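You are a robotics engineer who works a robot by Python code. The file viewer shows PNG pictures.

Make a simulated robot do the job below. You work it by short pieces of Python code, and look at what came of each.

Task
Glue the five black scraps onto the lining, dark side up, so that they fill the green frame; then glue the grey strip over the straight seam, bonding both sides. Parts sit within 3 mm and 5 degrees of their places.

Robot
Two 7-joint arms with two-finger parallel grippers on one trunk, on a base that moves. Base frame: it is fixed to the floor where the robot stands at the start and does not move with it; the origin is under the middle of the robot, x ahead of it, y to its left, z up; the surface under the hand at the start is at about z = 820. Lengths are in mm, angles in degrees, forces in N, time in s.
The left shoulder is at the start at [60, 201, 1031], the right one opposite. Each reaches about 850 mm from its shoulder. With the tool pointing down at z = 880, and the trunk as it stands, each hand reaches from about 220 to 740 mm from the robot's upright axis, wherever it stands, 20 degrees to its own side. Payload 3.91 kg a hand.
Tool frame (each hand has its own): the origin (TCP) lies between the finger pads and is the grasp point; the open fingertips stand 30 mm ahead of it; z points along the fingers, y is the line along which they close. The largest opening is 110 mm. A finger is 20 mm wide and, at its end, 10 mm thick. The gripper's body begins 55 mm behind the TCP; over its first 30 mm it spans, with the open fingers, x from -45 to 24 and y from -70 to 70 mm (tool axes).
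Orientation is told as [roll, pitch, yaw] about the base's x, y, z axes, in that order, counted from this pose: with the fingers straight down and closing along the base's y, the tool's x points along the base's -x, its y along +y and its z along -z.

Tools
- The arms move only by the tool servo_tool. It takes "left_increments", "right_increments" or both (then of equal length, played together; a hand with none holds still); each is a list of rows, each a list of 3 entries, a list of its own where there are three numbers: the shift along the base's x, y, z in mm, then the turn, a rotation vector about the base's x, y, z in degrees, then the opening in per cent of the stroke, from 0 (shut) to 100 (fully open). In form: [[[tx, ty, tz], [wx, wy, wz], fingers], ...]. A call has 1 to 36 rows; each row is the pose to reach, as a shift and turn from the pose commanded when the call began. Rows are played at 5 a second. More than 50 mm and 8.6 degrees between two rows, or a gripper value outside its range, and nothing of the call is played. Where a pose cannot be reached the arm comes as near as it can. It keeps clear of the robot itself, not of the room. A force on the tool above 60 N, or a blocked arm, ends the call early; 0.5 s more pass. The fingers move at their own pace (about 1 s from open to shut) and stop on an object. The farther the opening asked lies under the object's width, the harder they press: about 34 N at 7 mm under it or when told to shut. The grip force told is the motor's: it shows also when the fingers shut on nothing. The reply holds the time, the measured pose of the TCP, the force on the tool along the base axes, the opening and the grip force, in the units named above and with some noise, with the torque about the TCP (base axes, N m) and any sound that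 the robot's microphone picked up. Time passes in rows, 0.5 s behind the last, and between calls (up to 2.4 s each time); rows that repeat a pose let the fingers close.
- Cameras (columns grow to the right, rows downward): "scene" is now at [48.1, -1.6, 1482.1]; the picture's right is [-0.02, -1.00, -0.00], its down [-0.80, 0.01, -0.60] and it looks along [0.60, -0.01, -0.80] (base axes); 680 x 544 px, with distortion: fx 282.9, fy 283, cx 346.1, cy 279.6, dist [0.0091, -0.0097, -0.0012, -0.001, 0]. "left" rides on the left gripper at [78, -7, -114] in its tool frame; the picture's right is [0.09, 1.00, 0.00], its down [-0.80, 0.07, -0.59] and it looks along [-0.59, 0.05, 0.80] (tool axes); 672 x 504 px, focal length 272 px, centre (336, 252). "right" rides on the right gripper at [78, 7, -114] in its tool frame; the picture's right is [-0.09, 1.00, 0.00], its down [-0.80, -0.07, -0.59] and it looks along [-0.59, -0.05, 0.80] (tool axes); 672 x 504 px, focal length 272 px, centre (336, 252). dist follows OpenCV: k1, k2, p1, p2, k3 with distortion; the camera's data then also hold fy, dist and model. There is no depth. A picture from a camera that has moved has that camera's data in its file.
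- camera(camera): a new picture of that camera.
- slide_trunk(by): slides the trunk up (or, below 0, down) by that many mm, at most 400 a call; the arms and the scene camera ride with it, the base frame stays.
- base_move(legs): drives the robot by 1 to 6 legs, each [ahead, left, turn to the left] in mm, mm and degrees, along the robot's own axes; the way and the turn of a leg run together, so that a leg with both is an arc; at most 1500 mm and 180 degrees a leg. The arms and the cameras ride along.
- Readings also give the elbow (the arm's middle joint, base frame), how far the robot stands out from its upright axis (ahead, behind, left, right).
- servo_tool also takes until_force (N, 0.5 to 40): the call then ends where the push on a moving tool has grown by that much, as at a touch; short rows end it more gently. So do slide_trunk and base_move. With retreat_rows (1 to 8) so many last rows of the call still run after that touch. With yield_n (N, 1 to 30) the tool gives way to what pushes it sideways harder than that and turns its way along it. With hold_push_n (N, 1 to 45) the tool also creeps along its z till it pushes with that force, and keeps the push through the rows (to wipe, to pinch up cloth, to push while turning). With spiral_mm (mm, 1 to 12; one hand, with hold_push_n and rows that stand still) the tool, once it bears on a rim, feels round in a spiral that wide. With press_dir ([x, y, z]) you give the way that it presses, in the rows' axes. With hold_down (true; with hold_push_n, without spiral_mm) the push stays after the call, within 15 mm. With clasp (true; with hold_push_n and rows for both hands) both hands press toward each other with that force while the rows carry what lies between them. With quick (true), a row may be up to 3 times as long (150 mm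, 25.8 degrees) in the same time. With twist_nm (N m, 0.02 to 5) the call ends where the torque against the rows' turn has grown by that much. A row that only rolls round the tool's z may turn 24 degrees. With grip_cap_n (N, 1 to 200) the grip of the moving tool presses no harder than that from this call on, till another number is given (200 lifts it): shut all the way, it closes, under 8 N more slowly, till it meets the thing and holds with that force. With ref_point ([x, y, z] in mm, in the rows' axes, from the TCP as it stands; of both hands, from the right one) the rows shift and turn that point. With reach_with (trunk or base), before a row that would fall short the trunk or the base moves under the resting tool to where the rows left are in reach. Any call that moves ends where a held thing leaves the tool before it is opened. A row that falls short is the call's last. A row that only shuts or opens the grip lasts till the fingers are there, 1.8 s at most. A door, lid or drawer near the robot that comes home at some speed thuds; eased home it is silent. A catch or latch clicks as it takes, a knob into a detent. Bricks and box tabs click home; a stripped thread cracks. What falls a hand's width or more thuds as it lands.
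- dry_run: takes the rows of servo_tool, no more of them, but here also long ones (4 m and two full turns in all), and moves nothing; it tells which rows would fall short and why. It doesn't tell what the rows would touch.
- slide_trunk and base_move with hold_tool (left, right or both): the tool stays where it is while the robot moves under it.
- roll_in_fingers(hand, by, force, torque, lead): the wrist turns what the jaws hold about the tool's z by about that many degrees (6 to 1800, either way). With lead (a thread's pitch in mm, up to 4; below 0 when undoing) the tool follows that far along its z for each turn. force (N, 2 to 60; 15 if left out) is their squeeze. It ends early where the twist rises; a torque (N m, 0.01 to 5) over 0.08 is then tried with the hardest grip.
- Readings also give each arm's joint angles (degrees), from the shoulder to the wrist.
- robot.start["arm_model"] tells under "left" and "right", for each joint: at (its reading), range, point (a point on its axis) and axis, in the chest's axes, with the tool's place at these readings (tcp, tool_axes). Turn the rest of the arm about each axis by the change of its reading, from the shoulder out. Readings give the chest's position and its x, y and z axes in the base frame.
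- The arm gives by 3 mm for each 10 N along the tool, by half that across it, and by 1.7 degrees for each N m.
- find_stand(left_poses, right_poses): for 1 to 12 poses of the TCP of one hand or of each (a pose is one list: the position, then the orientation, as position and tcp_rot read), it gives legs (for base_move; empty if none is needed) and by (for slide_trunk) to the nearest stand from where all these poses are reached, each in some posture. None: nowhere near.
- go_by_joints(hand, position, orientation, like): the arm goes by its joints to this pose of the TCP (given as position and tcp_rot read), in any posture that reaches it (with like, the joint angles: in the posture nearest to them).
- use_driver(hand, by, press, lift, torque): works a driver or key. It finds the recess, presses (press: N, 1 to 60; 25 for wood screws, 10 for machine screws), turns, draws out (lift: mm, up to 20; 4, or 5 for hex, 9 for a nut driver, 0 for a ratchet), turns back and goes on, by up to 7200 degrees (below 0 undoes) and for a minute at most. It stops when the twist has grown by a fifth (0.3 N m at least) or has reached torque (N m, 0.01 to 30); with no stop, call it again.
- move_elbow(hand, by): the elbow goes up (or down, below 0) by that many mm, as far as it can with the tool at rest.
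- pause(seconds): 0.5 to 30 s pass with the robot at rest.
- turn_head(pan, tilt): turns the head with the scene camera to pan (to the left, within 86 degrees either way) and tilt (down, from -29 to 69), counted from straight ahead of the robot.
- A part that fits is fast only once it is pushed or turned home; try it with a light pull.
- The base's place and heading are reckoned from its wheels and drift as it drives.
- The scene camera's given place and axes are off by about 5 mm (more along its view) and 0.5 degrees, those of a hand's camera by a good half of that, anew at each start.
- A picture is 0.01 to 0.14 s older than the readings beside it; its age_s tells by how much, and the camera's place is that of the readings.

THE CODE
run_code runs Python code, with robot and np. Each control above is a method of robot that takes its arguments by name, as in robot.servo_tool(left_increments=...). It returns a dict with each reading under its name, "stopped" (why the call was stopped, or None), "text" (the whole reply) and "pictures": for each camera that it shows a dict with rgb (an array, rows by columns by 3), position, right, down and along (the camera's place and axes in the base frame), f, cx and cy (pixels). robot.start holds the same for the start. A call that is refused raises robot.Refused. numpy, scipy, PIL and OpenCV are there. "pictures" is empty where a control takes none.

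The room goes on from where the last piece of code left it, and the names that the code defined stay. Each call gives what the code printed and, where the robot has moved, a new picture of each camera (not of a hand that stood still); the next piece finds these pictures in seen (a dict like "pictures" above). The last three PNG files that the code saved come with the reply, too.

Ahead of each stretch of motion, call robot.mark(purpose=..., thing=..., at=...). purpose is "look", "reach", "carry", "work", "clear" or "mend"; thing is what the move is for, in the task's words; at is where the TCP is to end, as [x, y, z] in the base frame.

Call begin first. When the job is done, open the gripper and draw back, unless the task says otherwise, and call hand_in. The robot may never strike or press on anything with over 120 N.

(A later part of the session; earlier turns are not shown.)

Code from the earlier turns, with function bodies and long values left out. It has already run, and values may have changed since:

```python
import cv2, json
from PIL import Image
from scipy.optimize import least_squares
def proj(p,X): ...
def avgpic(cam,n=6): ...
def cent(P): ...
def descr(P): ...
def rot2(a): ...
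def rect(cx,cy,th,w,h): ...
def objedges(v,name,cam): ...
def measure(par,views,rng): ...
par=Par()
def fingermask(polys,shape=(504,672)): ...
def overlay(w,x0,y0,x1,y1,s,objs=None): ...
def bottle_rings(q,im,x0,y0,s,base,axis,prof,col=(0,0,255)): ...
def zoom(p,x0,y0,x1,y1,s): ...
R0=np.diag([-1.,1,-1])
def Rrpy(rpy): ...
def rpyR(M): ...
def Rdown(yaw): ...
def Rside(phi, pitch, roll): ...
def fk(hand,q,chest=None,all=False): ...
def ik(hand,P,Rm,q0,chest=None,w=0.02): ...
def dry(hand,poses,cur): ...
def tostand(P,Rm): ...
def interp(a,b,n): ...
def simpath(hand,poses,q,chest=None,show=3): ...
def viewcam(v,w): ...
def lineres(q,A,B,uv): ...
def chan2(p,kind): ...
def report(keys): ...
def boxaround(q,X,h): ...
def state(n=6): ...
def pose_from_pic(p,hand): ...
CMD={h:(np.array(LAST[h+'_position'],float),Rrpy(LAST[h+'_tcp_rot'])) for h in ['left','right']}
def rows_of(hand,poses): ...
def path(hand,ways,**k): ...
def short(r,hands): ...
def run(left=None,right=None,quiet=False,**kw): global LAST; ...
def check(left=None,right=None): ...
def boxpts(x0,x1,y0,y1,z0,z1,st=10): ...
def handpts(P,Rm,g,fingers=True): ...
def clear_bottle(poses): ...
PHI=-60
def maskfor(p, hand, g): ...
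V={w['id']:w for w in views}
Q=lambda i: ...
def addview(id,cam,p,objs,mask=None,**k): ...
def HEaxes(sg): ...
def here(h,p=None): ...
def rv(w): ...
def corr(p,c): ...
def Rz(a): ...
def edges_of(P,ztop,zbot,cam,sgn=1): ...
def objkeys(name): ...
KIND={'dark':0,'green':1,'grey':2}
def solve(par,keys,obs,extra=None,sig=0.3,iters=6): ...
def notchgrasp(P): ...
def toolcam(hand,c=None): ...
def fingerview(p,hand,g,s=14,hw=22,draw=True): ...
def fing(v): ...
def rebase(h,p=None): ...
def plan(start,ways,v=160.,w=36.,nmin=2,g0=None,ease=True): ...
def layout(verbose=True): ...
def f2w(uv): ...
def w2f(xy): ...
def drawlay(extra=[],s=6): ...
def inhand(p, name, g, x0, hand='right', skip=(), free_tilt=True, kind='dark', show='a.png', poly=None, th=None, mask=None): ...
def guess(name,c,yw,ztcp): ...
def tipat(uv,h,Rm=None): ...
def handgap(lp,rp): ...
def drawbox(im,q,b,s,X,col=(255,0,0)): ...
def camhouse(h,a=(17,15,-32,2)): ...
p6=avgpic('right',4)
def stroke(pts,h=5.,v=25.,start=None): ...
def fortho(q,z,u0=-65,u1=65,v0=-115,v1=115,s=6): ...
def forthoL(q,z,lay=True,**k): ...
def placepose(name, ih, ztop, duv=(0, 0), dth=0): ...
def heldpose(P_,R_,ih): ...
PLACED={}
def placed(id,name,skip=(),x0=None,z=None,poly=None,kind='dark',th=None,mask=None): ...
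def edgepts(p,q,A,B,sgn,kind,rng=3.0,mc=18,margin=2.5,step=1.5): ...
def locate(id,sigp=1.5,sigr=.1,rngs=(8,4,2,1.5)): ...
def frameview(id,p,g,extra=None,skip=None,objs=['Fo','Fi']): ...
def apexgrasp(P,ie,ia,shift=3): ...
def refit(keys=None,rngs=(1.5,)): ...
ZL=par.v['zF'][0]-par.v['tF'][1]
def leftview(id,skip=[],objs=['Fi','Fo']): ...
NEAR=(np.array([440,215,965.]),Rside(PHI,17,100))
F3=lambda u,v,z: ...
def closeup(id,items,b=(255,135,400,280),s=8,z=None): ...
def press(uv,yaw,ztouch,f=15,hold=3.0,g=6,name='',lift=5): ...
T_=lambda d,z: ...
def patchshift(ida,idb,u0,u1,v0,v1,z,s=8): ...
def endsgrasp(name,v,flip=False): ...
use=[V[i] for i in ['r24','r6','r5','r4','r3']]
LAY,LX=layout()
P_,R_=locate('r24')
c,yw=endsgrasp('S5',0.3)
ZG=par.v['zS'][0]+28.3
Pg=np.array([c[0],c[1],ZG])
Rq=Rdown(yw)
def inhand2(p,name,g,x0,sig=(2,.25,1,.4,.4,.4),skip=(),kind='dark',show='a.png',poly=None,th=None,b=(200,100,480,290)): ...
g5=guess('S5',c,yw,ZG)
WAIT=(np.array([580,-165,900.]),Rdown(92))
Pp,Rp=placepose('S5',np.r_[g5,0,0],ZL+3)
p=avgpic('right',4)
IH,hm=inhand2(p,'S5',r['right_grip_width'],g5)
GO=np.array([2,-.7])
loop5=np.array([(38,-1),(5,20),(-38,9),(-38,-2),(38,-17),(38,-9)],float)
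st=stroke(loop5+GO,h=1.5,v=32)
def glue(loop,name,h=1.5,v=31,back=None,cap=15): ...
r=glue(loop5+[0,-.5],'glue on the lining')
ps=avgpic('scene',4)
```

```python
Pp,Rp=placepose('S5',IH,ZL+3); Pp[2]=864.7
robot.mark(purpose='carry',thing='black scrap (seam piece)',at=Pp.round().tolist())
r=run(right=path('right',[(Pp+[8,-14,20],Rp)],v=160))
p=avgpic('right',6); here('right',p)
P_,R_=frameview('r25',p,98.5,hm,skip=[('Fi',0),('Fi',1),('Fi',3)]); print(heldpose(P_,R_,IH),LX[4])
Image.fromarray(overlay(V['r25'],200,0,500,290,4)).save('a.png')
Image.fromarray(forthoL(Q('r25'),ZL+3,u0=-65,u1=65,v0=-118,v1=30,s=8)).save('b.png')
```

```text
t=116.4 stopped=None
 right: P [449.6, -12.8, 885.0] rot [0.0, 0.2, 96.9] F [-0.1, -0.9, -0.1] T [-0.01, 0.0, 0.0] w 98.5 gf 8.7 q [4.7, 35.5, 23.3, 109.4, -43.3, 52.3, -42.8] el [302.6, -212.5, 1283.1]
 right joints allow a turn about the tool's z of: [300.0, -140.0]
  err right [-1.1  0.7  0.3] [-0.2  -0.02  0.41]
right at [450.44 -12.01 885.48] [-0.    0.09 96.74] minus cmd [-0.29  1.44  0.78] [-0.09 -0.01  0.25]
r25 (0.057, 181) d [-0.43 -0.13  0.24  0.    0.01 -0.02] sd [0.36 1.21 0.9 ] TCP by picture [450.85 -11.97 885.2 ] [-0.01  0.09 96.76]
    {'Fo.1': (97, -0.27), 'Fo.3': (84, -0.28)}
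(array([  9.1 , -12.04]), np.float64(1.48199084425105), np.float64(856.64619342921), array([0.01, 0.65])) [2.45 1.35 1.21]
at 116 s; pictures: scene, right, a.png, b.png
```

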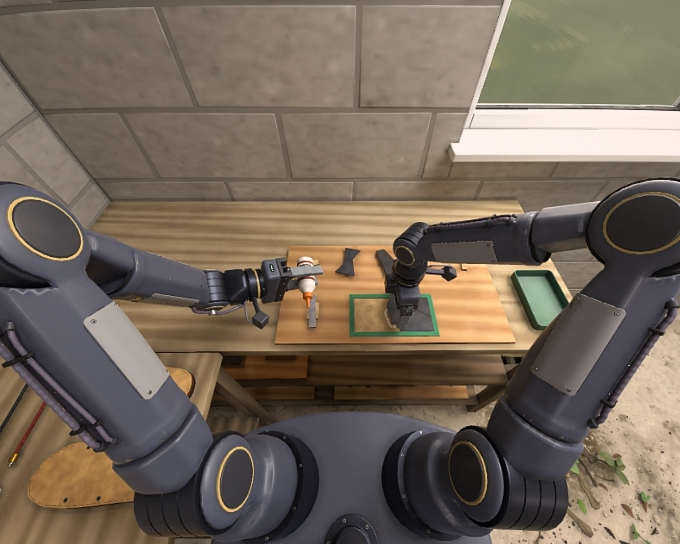

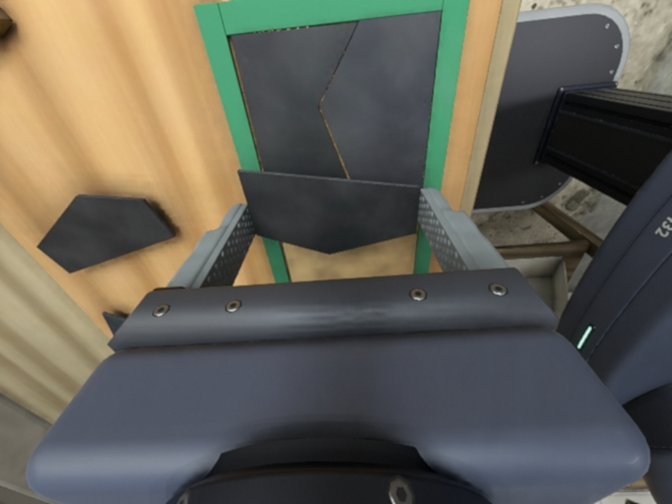

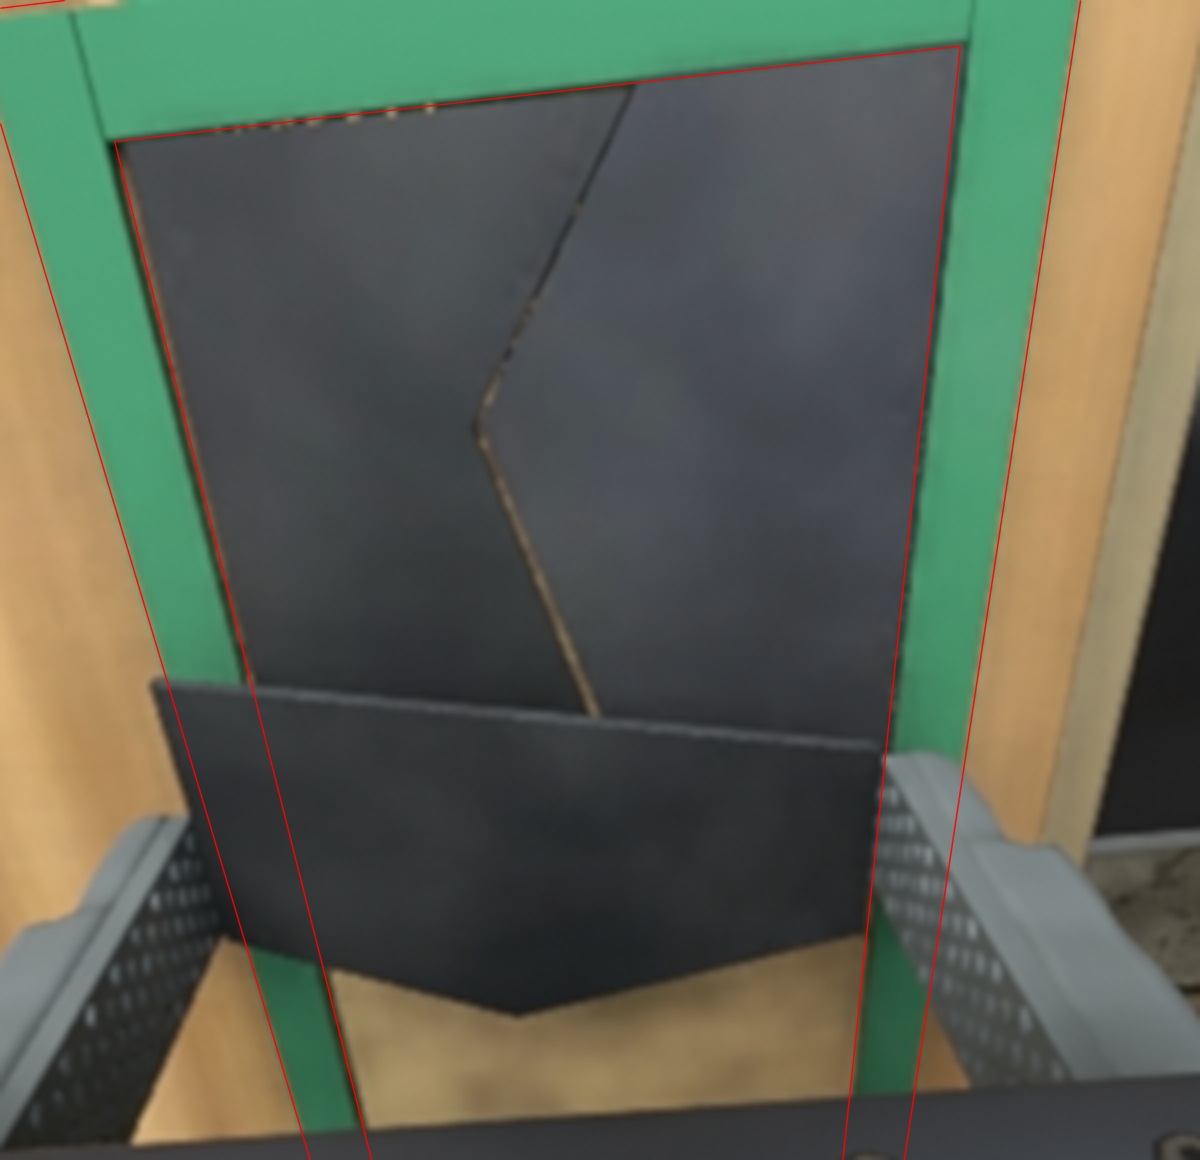

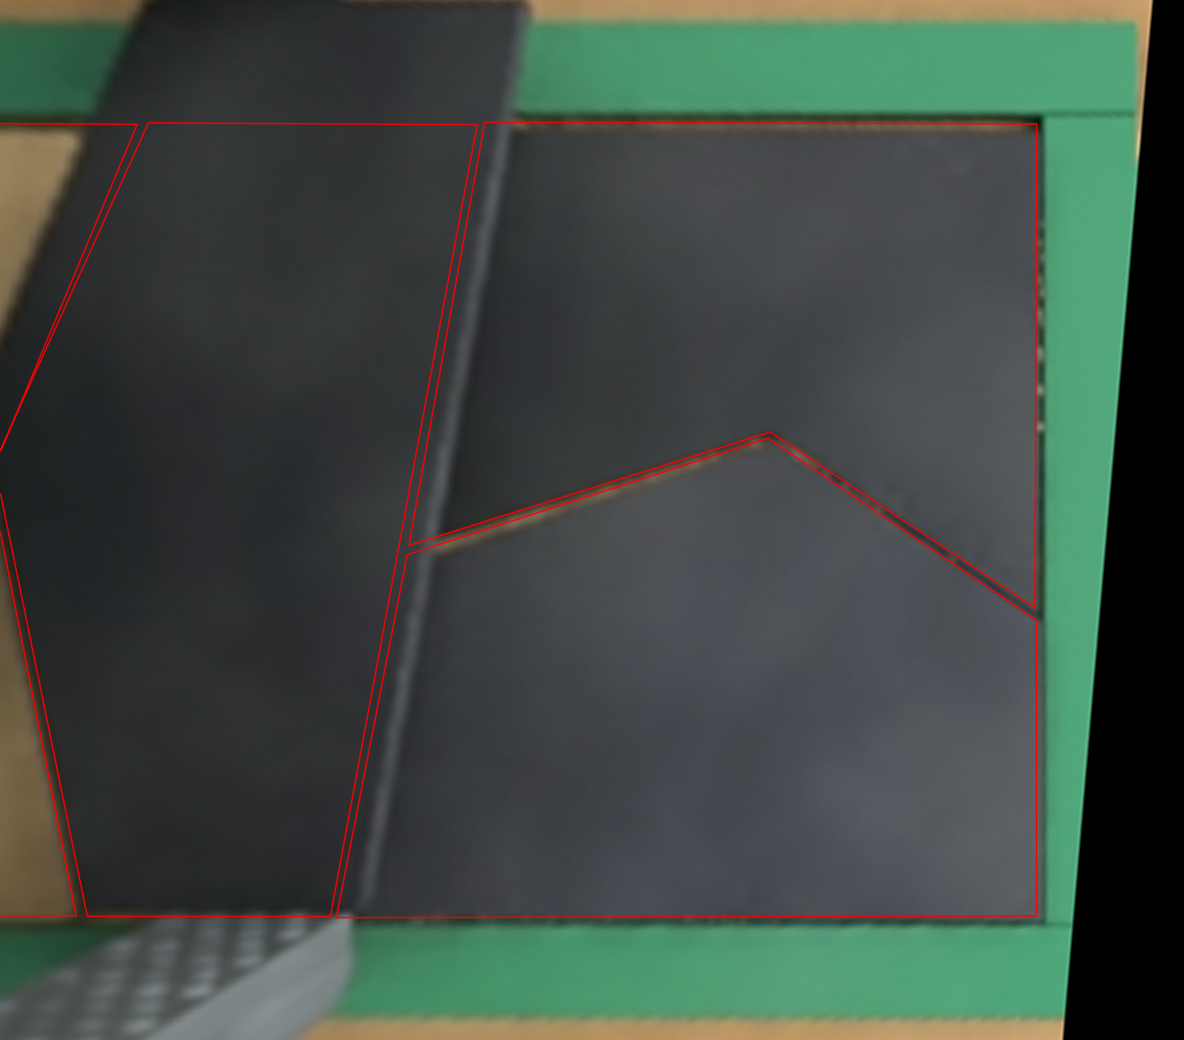

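```python
_oe=objedges
def objedges(v,name,cam):
    if name=='Fg':
        f=v['F']; g=v['Fg']; return edges_of(rect(f[0],f[1],f[2],g[0],g[1]),v['zF'][0],v['zF'][0],cam,-1),-1,'gg'
    return _oe(v,name,cam)
_ok=objkeys
def objkeys(name): return ['Fg'] if name=='Fg' else _ok(name)
_c2=chan2
def chan2(p,kind):
    if kind=='gg':
        if '_gg' not in p:
            im=p['rgb'].astype(float); p['_gg']=(np.maximum(im[...,0],im[...,2])-im[...,1],-im[...,1])
        return p['_gg']
    return _c2(p,kind)
KIND['gg']=1; par.add('Fg',[101.6,201.6],1)
for i in ['r10','r16','r18','r19','r20','r21']: V[i]['objs']=['Fo','Fg']
o=[x for x in measure(par,[V[i] for i in ['r10','r16','r18','r19','r20','r21']],2) if x[1]=='Fg']; print(solve(par,['Fg'],o),par.v['Fg'])
for w,n,i,uv in o: q=viewcam(par.v,w); print(w['id'],i,len(uv),np.median(lineres(q,*objedges(par.v,n,q['position'])[0][i],uv)).round(2),end='; ')
for i in ['r22','r23','r25']:
    V[i]['objs']=['Fo','Fg']; P_,R_=locate(i)
    if i!='r25': placed(i,'S4',skip=(0,1,4)); placed(i,'S1',skip=(0,1,2))
print(heldpose(P_,R_,IH),LX[4])
```

```text
(0.112, 532) [102.07 202.05]
r10 0 28 0.3; r10 1 31 0.45; r16 0 29 0.17; r16 1 23 0.26; r18 0 36 0.1; r18 1 21 0.25; r18 3 27 -1.88; r19 0 22 0.33; r19 1 28 0.3; r19 3 51 -0.12; r20 0 36 0.27; r20 1 32 0.29; r20 3 57 0.07; r21 0 31 0.33; r21 1 50 0.31; r21 3 30 0.3; r22 (0.104, 400) d [-0.59 -0.54 -0.03  0.01 -0.04  0.01] sd [0.28 0.25 0.15] TCP by picture [471.99  -9.99 863.78] [ -0.16  -0.04 106.32]
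    {'Fo.1': (101, -0.43), 'Fo.3': (121, -0.28), 'Fg.0': (88, 0.24), 'Fg.1': (3, 0.71), 'Fg.3': (87, 0.33)}
placed S4 [ 25.02 -63.74  58.17] off [-0.14 -0.13 -0.22] {2: (45, 0.04), 3: (57, 0.02)}
placed S1 [-24.75 -58.21 -25.89] off [-0.35 -0.67  0.55] {3: (57, -0.03), 4: (48, -0.0)}
r23 (0.147, 457) d [-0.19 -0.26 -0.42 -0.01 -0.01 -0.03] sd [0.28 0.25 0.15] TCP by picture [471.44 -10.75 863.41] [ -0.1   -0.01 106.29]
    {'Fo.1': (103, -0.43), 'Fo.3': (120, -0.25), 'Fg.0': (144, 0.13), 'Fg.1': (3, 0.47), 'Fg.3': (87, 0.29)}
placed S4 [ 24.97 -64.52  58.17] off [-0.19 -0.91 -0.22] {2: (45, 0.03), 3: (58, 0.05)}
placed S1 [-24.79 -59.02 -25.91] off [-0.4  -1.48  0.53] {3: (56, -0.02), 4: (48, -0.01)}
r25 (0.125, 382) d [-0.45 -0.39  0.09  0.01 -0.01  0.  ] sd [0.32 0.27 0.17] TCP by picture [450.93 -12.27 885.17] [-0.01  0.09 96.73]
    {'Fo.1': (97, -0.27), 'Fo.3': (84, -0.31), 'Fg.0': (121, 0.12), 'Fg.3': (80, 0.3)}
(array([  9.14, -12.36]), np.float64(1.4488574945167398), np.float64(856.6170319839108), array([0.01, 0.65])) [2.45 1.35 1.21]
at 116 s; pictures: none, as the robot has not moved
```

```python
PLACED['S4']=np.array([24.97,-64.52,58.17]); PLACED['S1']=np.array([-24.79,-59.02,-25.91])
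CMD['right']=(P_,R_)
D5=(-.1,-.55); Pp,Rp=placepose('S5',IH,ZL+3,duv=D5,dth=.15); Pp[2]=867.5
r=run(right=path('right',[(Pp+[1,-1.5,7],Rp),(Pp,Rp,None,25)],v=50))
p=avgpic('right',6); here('right',p)
P_,R_=frameview('r26',p,98.5,hm,objs=['Fo','Fg']); print(heldpose(P_,R_,IH),LX[4])
Image.fromarray(overlay(V['r26'],200,0,500,290,4)).save('a.png')
```

```text
t=118.3 stopped=None
 right: P [441.4, -0.9, 867.4] rot [0.0, 0.2, 96.9] F [0.1, 0.1, -0.3] T [0.0, -0.02, -0.03] w 98.5 gf 9.0 q [3.7, 38.4, 23.4, 110.7, -46.4, 49.9, -38.2] el [316.2, -201.6, 1276.0]
 right joints allow a turn about the tool's z of: [300.0, -150.0]
  err right [-1.3 -0.9 -0.1] [-0.2  -0.02  0.26]
right at [441.55   0.15 866.36] [ 0.14  0.09 96.74] minus cmd [-1.14  0.17 -1.14] [-0.1   0.13  0.1 ]
r26 (0.08, 244) d [-1.39  0.64 -0.67 -0.01  0.01 -0.04] sd [0.32 1.2  0.89] TCP by picture [442.92   0.32 867.29] [ 0.13  0.08 96.77]
    {'Fo.1': (91, -0.33), 'Fo.3': (75, -0.31), 'Fg.1': (5, 0.31), 'Fg.3': (73, 0.36)}
(array([2.55, 1.07]), np.float64(1.4918097236917607), np.float64(838.7252847479081), array([0.15, 0.66])) [2.45 1.35 1.21]
at 118 s; pictures: scene, right, a.png
```

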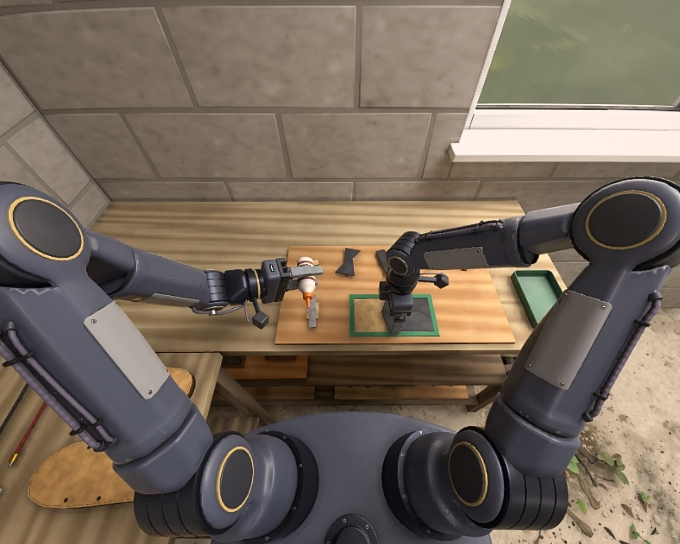

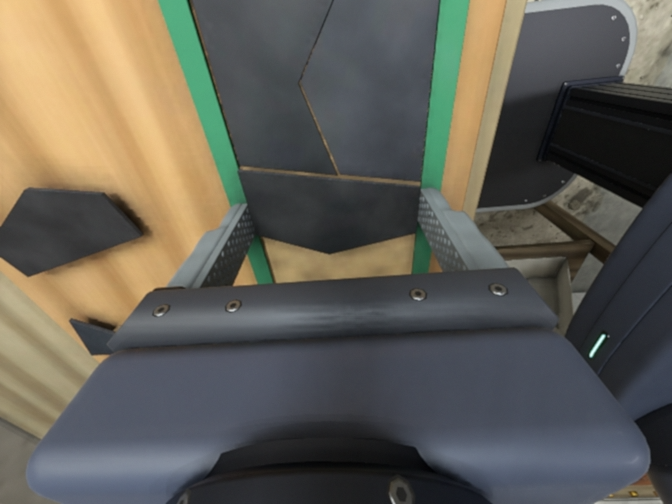

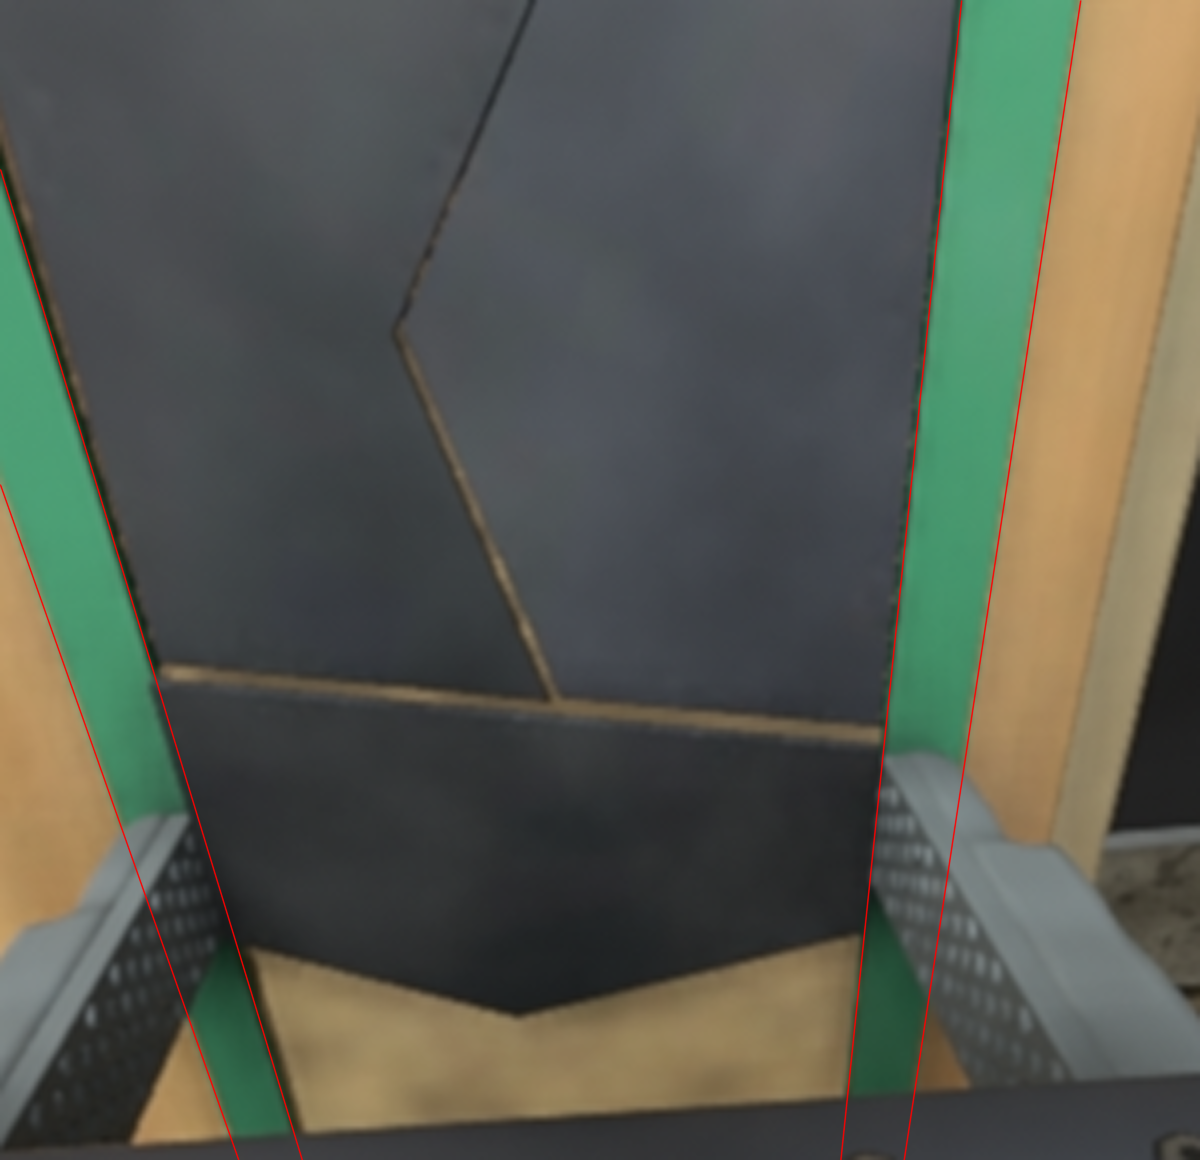

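```python
_oe2=objedges
def objedges(v,name,cam):
    if name[0]=='P':
        n='S'+name[1]; x=PLACED[n]; Pw=f2w((v[n]-cent(v[n]))@rot2(x[2]).T+x[:2])
        return edges_of(Pw,ZL+2.93,ZL,cam),1,'dark'
    return _oe2(v,name,cam)
_ok2=objkeys
def objkeys(name): return [] if name[0]=='P' else _ok2(name)
only=lambda n,keep:[(n,i) for i in range(6) if i not in keep]
V['r26']['objs']=['Fo','Fg','P1','P4']; V['r26']['skip']=only('P1',[3,4])+only('P4',[2,3]); V['r26']['mask']=np.maximum(V['r26']['fmask'],cv2.erode(hm,np.ones((9,9),np.uint8)))
P_,R_=locate('r26',rngs=(2,1.5,1.5)); print(heldpose(P_,R_,IH),LX[4])
CMD['right']=(P_,R_); Pp,Rp=placepose('S5',IH,ZL+3,duv=D5,dth=.15); Pp[2]=864.8
r=run(right=[(Pp+[0,0,1.2],Rp,0),(Pp+[0,0,.3],Rp,0),(Pp,Rp,0),(Pp,Rp,0)])
p=avgpic('right',6)
P_,R_=frameview('r27',p,98.5,cv2.erode(hm,np.ones((9,9),np.uint8)),objs=['Fo','Fg']); V['r27'].update(objs=V['r26']['objs'],skip=V['r26']['skip']); P_,R_=locate('r27',rngs=(2.5,1.5,1.5)); print(heldpose(P_,R_,IH),LX[4])
Image.fromarray(zoom(p,200,120,480,290,5)).save('a.png')
```

```text
r26 (0.101, 494) d [-1.47  0.02 -1.13  0.    0.01 -0.05] sd [0.26 0.23 0.16] TCP by picture [443.02  -0.47 867.28] [ 0.13  0.09 96.78]
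    {'Fo.1': (90, -0.32), 'Fo.3': (75, -0.3), 'Fg.1': (6, 0.3), 'Fg.3': (73, 0.34), 'P1.3': (66, -0.27), 'P1.4': (54, -0.03), 'P4.2': (65, -0.07), 'P4.3': (65, -0.2)}
(array([2.55, 0.27]), np.float64(1.497552991235656), np.float64(838.7189586202499), array([0.15, 0.67])) [2.45 1.35 1.21]
t=119.2 stopped=None
 right: P [441.2, 0.7, 865.2] rot [0.2, 0.2, 96.4] F [0.3, -1.7, 0.1] T [-0.01, -0.04, -0.02] w 98.5 gf 9.2 q [3.6, 38.7, 23.1, 110.7, -46.6, 49.7, -37.5] el [317.5, -199.6, 1274.0]
 right joints allow a turn about the tool's z of: [300.0, -150.0]
  err right [-1.5  0.7  0.4] [-0.22  0.18 -0.24]
r27 (0.085, 250) d [-0.51 -0.21  0.36  0.01  0.03 -0.05] sd [0.32 1.2  0.89] TCP by picture [442.75   1.01 864.93] [ 0.13  0.1  96.25]
    {'Fo.1': (88, -0.29), 'Fo.3': (72, -0.37), 'Fg.1': (16, 0.35), 'Fg.3': (74, 0.31)}
r27 (0.11, 490) d [-0.62 -1.08 -0.29  0.02  0.04 -0.07] sd [0.26 0.23 0.16] TCP by picture [442.86  -0.11 864.92] [ 0.13  0.12 96.27]
    {'Fo.1': (88, -0.28), 'Fo.3': (72, -0.38), 'Fg.1': (15, 0.34), 'Fg.3': (72, 0.29), 'P1.3': (67, -0.26), 'P1.4': (55, 0.05), 'P4.2': (55, -0.18), 'P4.3': (66, -0.2)}
(array([2.45, 0.61]), np.float64(0.9905279128863622), np.float64(836.357368981463), array([0.15, 0.69])) [2.45 1.35 1.21]
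at 119 s; pictures: scene, a.png
```

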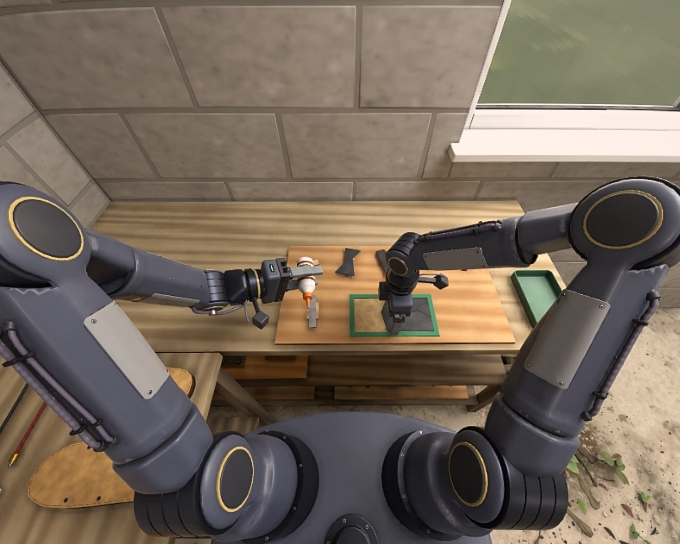

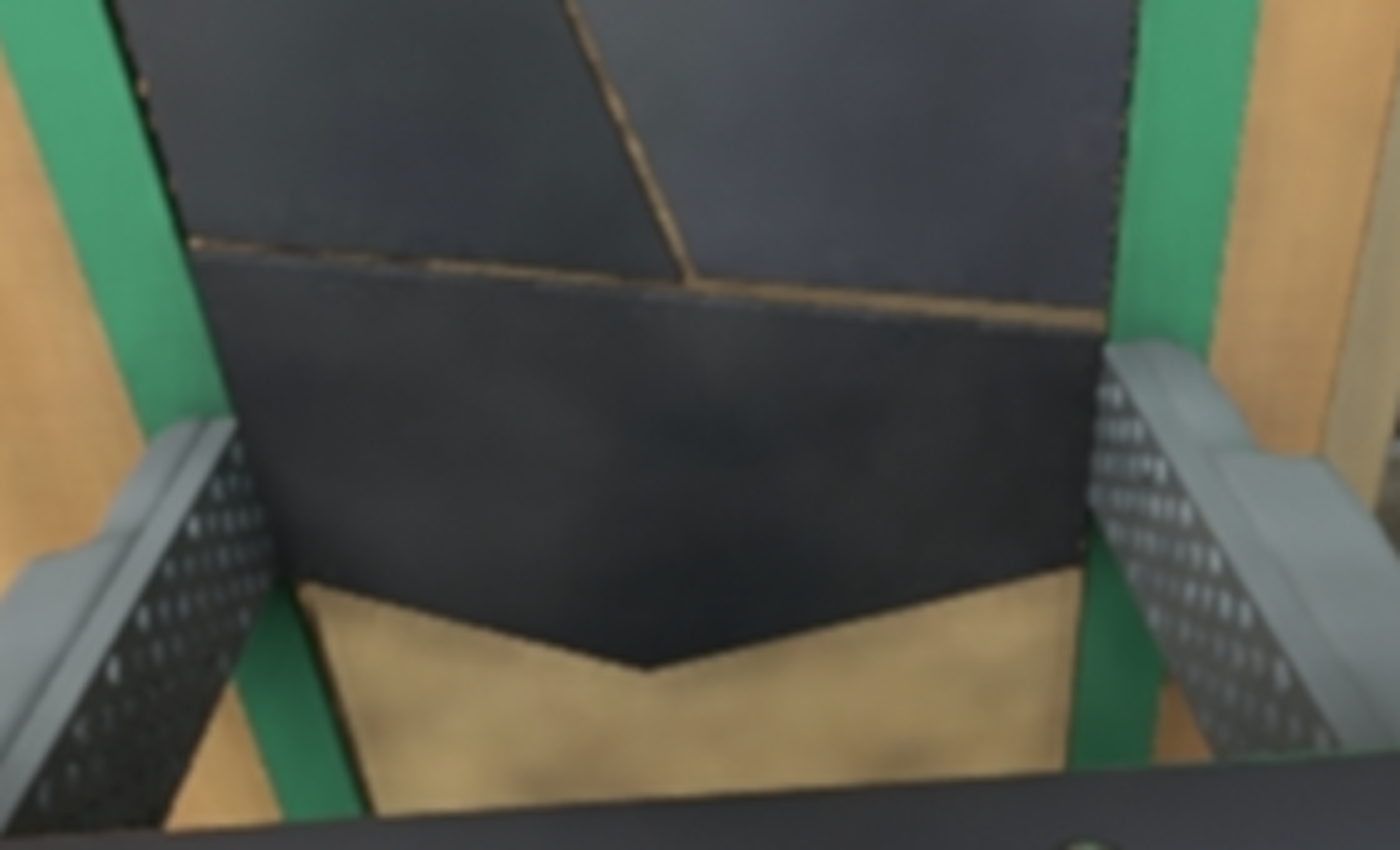

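```python
Pc,Rc=CMD['right']; Rc=Rz(.3)@Rc
r=run(right=[(Pc,Rc,0),(Pc,Rc,96),(Pc,Rc,96),(Pc+[0,0,3],Rc,96),(Pc+[0,0,7],Rc,96)],grip_cap_n=200)
p=avgpic('right',6)
def relview(id,p,g,keep,extra=None):
    fm=maskfor(p,'right',g); m=fm if extra is None else np.maximum(fm,cv2.erode(extra,np.ones((7,7),np.uint8)))
    addview(id,'right',p,['Fo','Fg'],m,fmask=fm,skip=[]); locate(id)
    V[id].update(objs=['Fo','Fg']+list(keep),skip=sum([only(n,k) for n,k in keep.items()],[])); return locate(id,rngs=(3,2,1.5))
P_,R_=relview('r28',p,r['right_grip_width'],{'P1':[3],'P4':[3]})
PLACED['S5']=placed('r28','S5',skip=(0,1,2))
Image.fromarray(zoom(p,200,120,480,290,5)).save('a.png')
Image.fromarray(forthoL(Q('r28'),ZL+3,u0=-65,u1=65,v0=-90,v1=50,s=8)).save('b.png')
```

```text
t=120.7 stopped=None
 right: P [442.7, -0.3, 872.3] rot [0.1, 0.2, 96.9] F [-0.1, -0.2, -1.0] T [-0.03, -0.02, 0.01] w 105.5 gf 0.0 q [3.7, 38.0, 23.6, 110.4, -45.8, 50.7, -38.6] el [314.6, -206.5, 1274.5]
 right joints allow a turn about the tool's z of: [300.0, -150.0]
  err right [ 0.  -0.3  0.5] [-0.21  0.08 -0.04]
r28 (0.085, 304) d [-0.63 -0.    0.1   0.01  0.03 -0.05] sd [0.33 1.2  0.9 ] TCP by picture [443.31  -0.29 871.26] [ 0.08  0.11 96.74]
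    {'Fo.1': (105, -0.32), 'Fo.3': (86, -0.33), 'Fg.1': (35, 0.31), 'Fg.3': (78, 0.42)}
r28 (0.1, 436) d [-0.61  0.33  0.35  0.    0.03 -0.05] sd [0.31 0.29 0.22] TCP by picture [443.26   0.13 871.27] [ 0.09  0.1  96.74]
    {'Fo.1': (105, -0.31), 'Fo.3': (88, -0.31), 'Fg.1': (36, 0.31), 'Fg.3': (78, 0.41), 'P1.3': (65, -0.25), 'P4.3': (64, -0.2)}
placed S5 [2.11 0.41 1.85] off [-0.34 -0.94  0.64] {3: (46, 0.02), 4: (58, 0.0)}
at 121 s; pictures: scene, right, a.png, b.png
```

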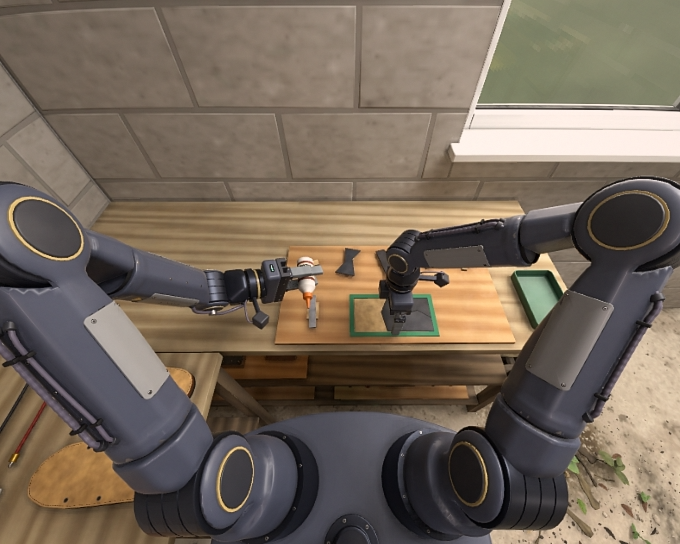

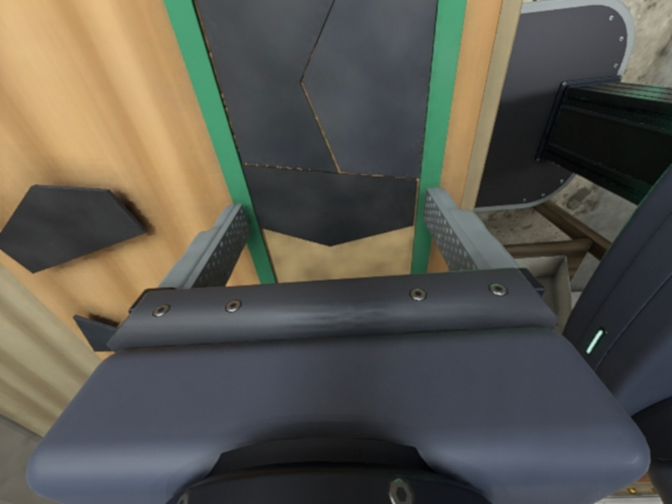

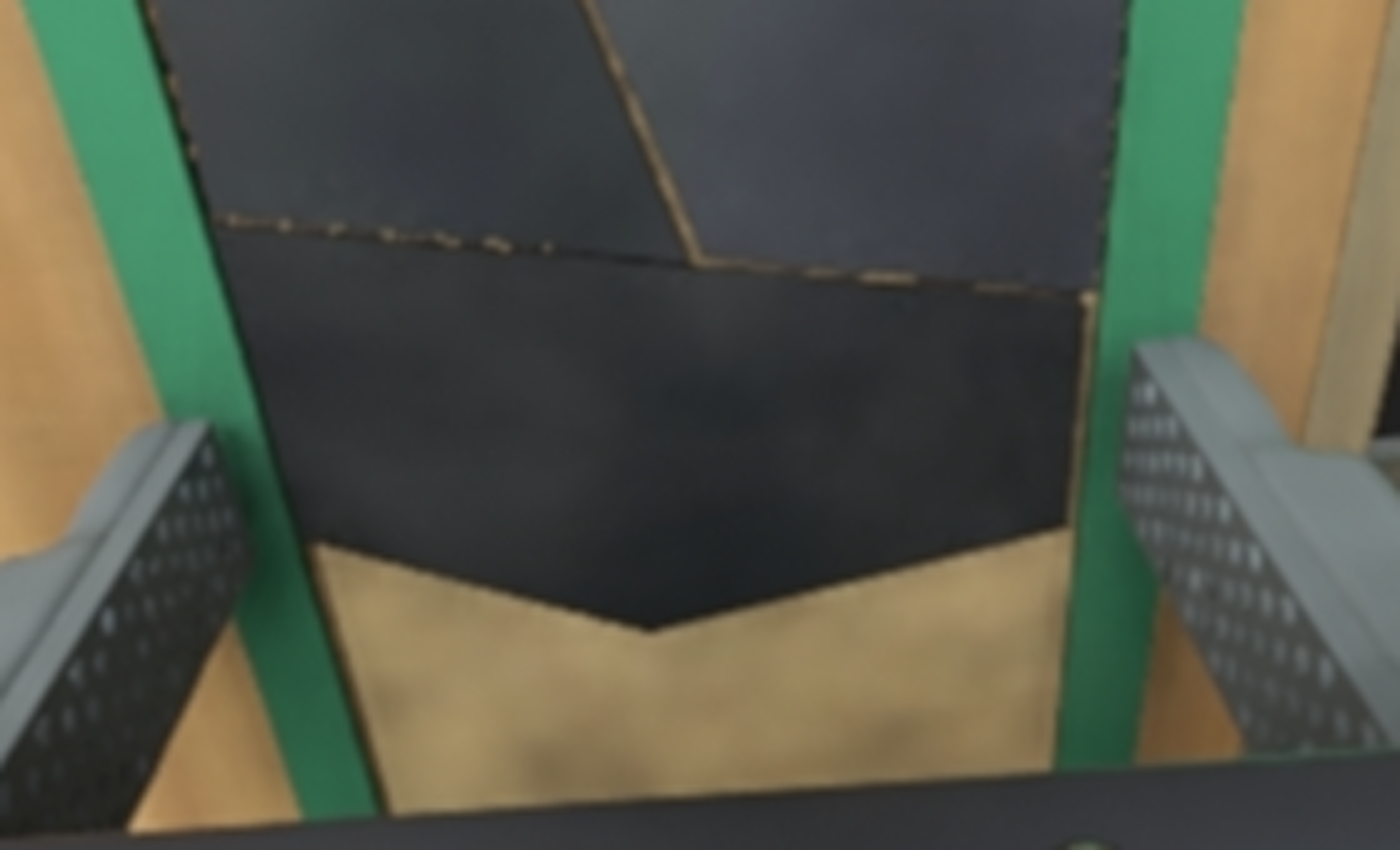

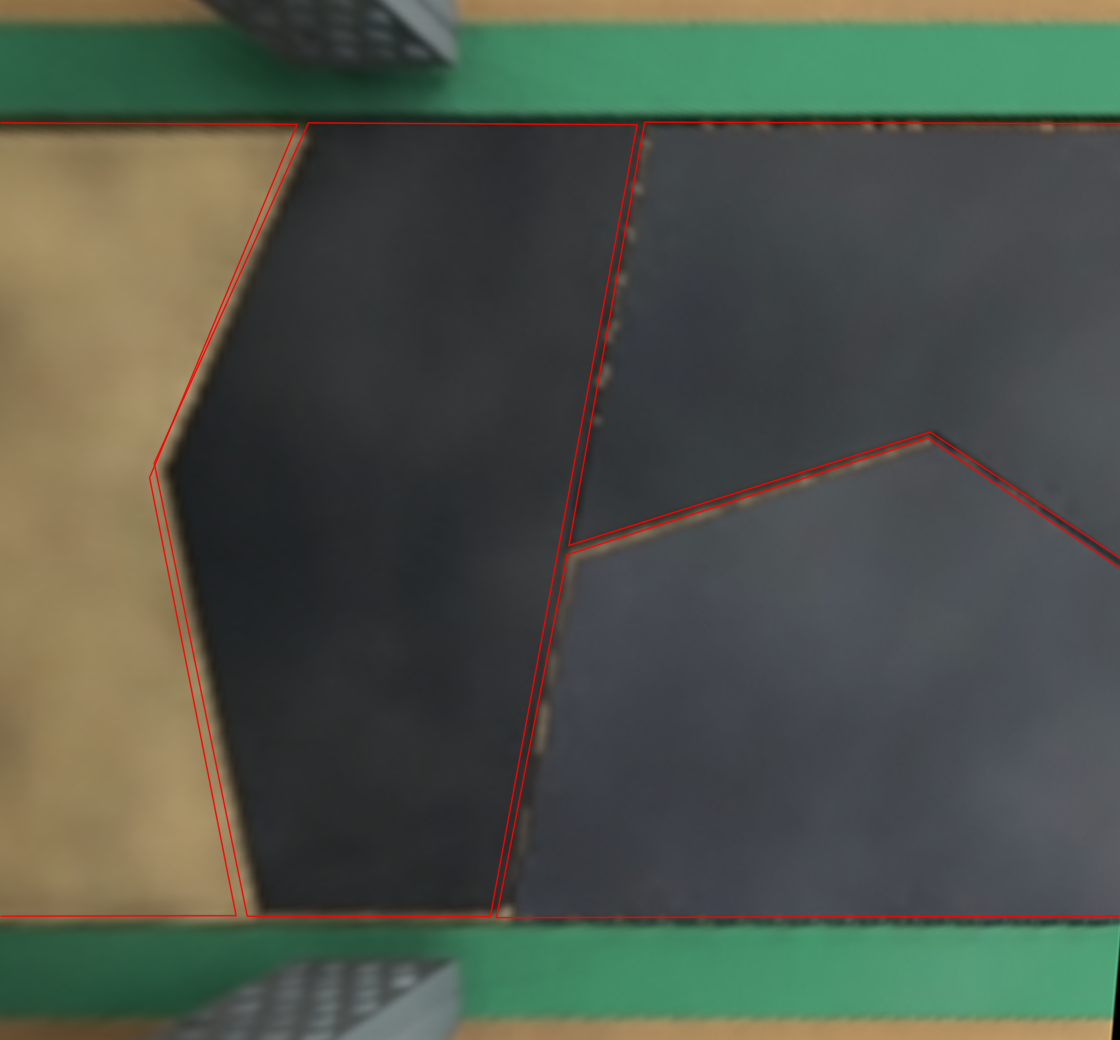

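```python
CMD['right']=(P_,CMD['right'][1])
r=press((1,1.5),96.8,866.0,g=32,name='black scrap (seam piece)')
p=avgpic('right',6)
P_,R_=relview('r29',p,r['right_grip_width'],{'P1':[3],'P4':[3]}); placed('r29','S5',skip=(0,1,2))
Image.fromarray(forthoL(Q('r29'),ZL+3,u0=-65,u1=65,v0=-90,v1=50,s=8)).save('b.png')
c,yw=endsgrasp('S2',44.5,flip=True); print(c,yw)
CMD['right']=(P_-[0,0,4.7],CMD['right'][1])
pr_=path('right',[(P_+[2,0,18],Rdown(96),32,70),([530,55,903],Rdown(90),100),([c[0],c[1],884],Rdown(yw),None,150)],v=170)
print(handgap([NEAR],pr_)); check(right=pr_)
```

```text
t=122.6 stopped=None
 right: P [442.6, 2.2, 866.9] rot [0.0, 0.1, 96.4] F [0.1, -0.1, 0.2] T [0.04, 0.01, 0.0] w 35.8 gf 0.0 q [3.3, 38.6, 23.0, 110.6, -46.5, 49.8, -37.5] el [314.5, -199.5, 1278.3]
 right joints allow a turn about the tool's z of: [300.0, -150.0]
  err right [-0.9 -0.   0.9] [-0.1  -0.01 -0.4 ]
t=125.7 stopped=None
 right: P [442.6, 2.1, 866.5] rot [0.0, 0.2, 96.4] F [-1.8, -2.3, 14.9] T [-0.05, 0.1, -0.01] w 35.8 gf 0.1 q [3.2, 38.8, 22.9, 110.4, -46.5, 49.8, -37.5] el [316.0, -202.6, 1277.2]
 right joints allow a turn about the tool's z of: [300.0, -150.0]
  err right [-0.9 -0.1  0.5] [-0.2  -0.02 -0.4 ]
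r29 (0.089, 342) d [-0.29 -0.02  0.08  0.01  0.04 -0.07] sd [0.32 1.2  0.89] TCP by picture [443.23   1.96 865.96] [-0.03  0.13 96.34]
    {'Fo.1': (106, -0.3), 'Fo.3': (118, -0.34), 'Fg.1': (42, 0.39), 'Fg.3': (76, 0.33)}
r29 (0.101, 470) d [-0.34 -0.49 -0.26  0.02  0.04 -0.07] sd [0.3  0.28 0.21] TCP by picture [443.3    1.38 865.94] [-0.03  0.13 96.34]
    {'Fo.1': (106, -0.32), 'Fo.3': (119, -0.35), 'Fg.1': (40, 0.38), 'Fg.3': (76, 0.33), 'P1.3': (65, -0.13), 'P4.3': (64, -0.27)}
placed S5 [2.05 0.16 1.58] off [-0.4  -1.19  0.37] {3: (15, 0.02), 4: (24, -0.01)}
[605.84 131.27] 82.77672722401493
59.13677805263672
right 10 rows; max step 40.3 1.9
every row is in reach
at 126 s; pictures: scene, right, b.png
```

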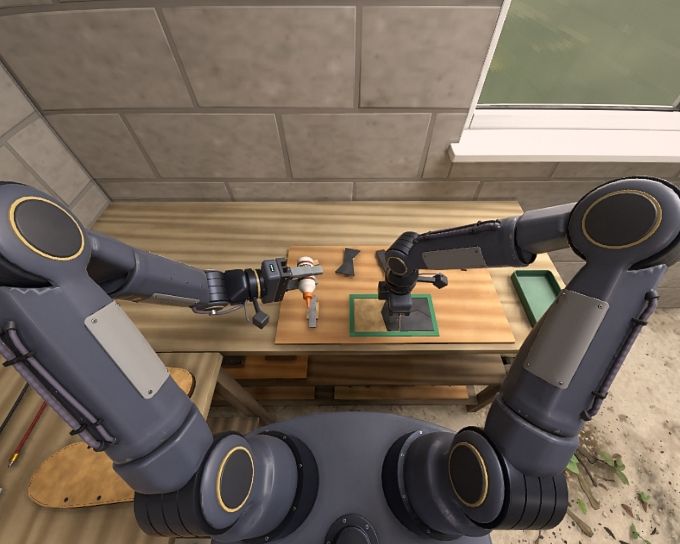

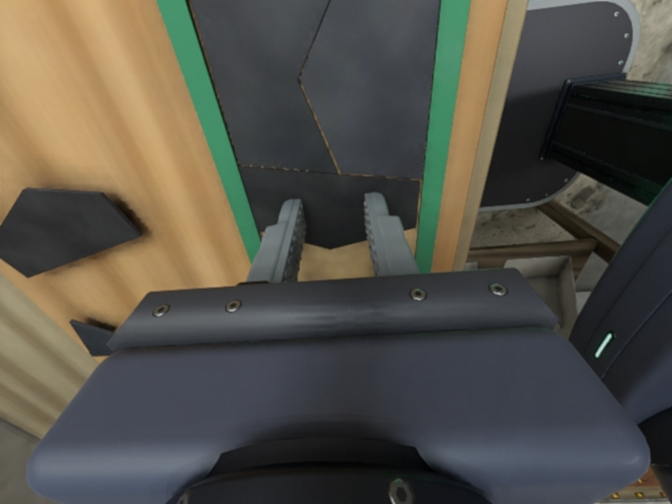

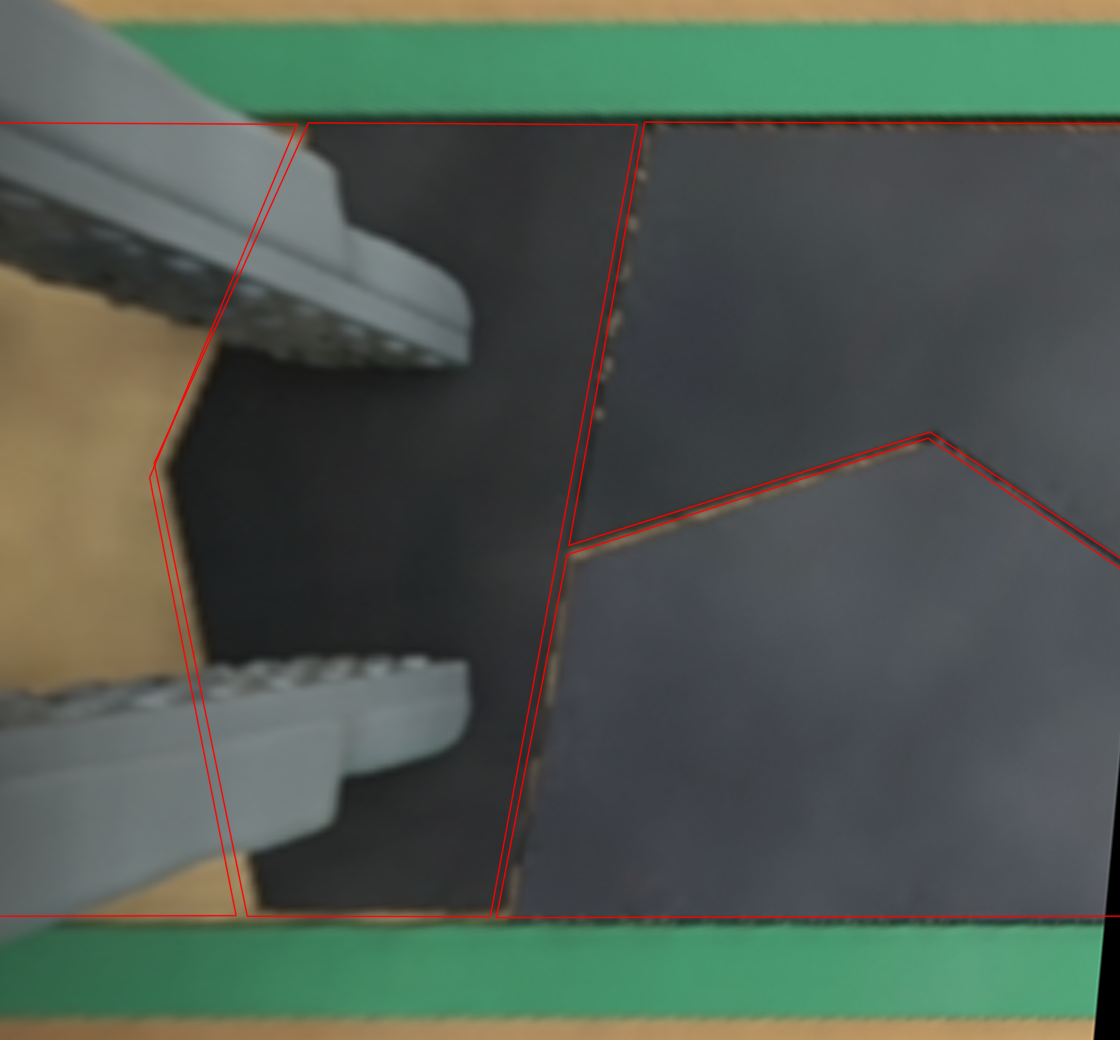

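```python
PLACED['S5']=np.array([2.5,0.3,1.7])
robot.mark(purpose='reach',thing='black scrap (bow-tie piece)',at=[*c.round().tolist(),868])
r=run(right=pr_)
p=avgpic('right',4); here('right',p)
P_,R_=frameview('r30',p,r['right_grip_width'],objs=['S2','S3'])
use=[V[i] for i in ['r30','r12','r3','r4','l2','l3']]
for rng in (2,1.5):
    o=[x for x in measure(par,use,rng) if x[1] in('S2','S3') and not (x[1]=='S2' and x[2] in(4,5) and x[0]['id']!='r30')]; print(solve(par,['S2','S3','d_r30'],o))
print(descr(par.v['S2']));print(descr(par.v['S3'])); LXo=LX.copy(); LAY,LX=layout(); P_,R_=locate('r30')
c,yw=endsgrasp('S2',44.5,flip=True); print(c,yw)
Image.fromarray(overlay(V['r30'],180,0,500,290,4)).save('b.png')
```

```text
t=128.1 stopped=None
 right: P [605.1, 131.8, 883.7] rot [0.0, 0.3, 82.7] F [0.1, -0.4, 0.1] T [0.0, 0.02, -0.02] w 109.7 gf 0.1 q [-11.6, 65.6, 20.6, 56.3, -39.6, 72.9, -37.3] el [393.1, -80.3, 1183.0]
 right joints allow a turn about the tool's z of: [240.0, -140.0]
  err right [-0.7  0.5 -0.3] [-0.3   0.04 -0.08]
right at [605.58 132.07 884.53] [ 0.    0.2  82.56] minus cmd [-0.25  0.8   0.53] [-0.2   0.03 -0.22]
r30 (0.154, 473) d [-0.29 -0.54  0.65 -0.    0.02  0.02] sd [0.29 0.26 0.14] TCP by picture [605.8  131.97 883.68] [ 0.03  0.2  82.55]
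    {'S2.0': (58, -0.07), 'S2.1': (74, -0.05), 'S2.2': (45, 0.51), 'S2.3': (46, 0.11), 'S2.4': (53, 0.2), 'S2.5': (45, -0.36), 'S3.2': (17, -0.01), 'S3.3': (51, -0.02), 'S3.4': (84, 0.04)}
(0.107, 1008)
(0.108, 1014)
area 3642 c [603.3 133.6] len [58.7 65.3 41.  48.8 57.1 47.1] ang [ 66.9  71.6 223.1  65.1  78.1 215.2] dir [ -97.6   10.7  -32.3   82.6 -175.5  149.3]
area 3731 c [614.1  18.7] len [30.  40.5 65.3 27.4 98.8] ang [ 90.1 114.8 137.5 107.5  90.1] dir [ -68.6   -3.4   39.1  111.6 -158.5]
gaps [0.95 0.92] res [ 0.2 -0.2 -0.3  0.1  0.2 -0.4 -0.   0.2  0.2 -0.4  0.1  0.  -0.1  0.   0.3 -0.1 -0.2  0.1 -0.1 -0.   0.2  0.   0.  -0.1 -0.  -0.   0.1 -0.1  0.  -0.1  0.1
 -0.2  0.1  0.1  0.1  0.1 -0.1  0.1]
[[-24.4  -57.62 -26.43]
 [  2.83  42.59 187.32]
 [ -1.57  80.31 -21.44]
 [ 25.16 -63.63  58.43]
 [  2.44   1.22   1.38]]
r30 (0.097, 473) d [-0.23 -0.39  0.57  0.01  0.02 -0.03] sd [0.28 0.25 0.14] TCP by picture [605.78 132.03 883.82] [-0.    0.21 82.59]
    {'S2.0': (58, -0.01), 'S2.1': (73, -0.04), 'S2.2': (45, 0.13), 'S2.3': (47, 0.04), 'S2.4': (54, -0.07), 'S2.5': (44, -0.07), 'S3.2': (17, -0.04), 'S3.3': (51, -0.07), 'S3.4': (84, 0.01)}
[605.86 131.33] 82.6818077195733
at 128 s; pictures: scene, right, b.png
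```

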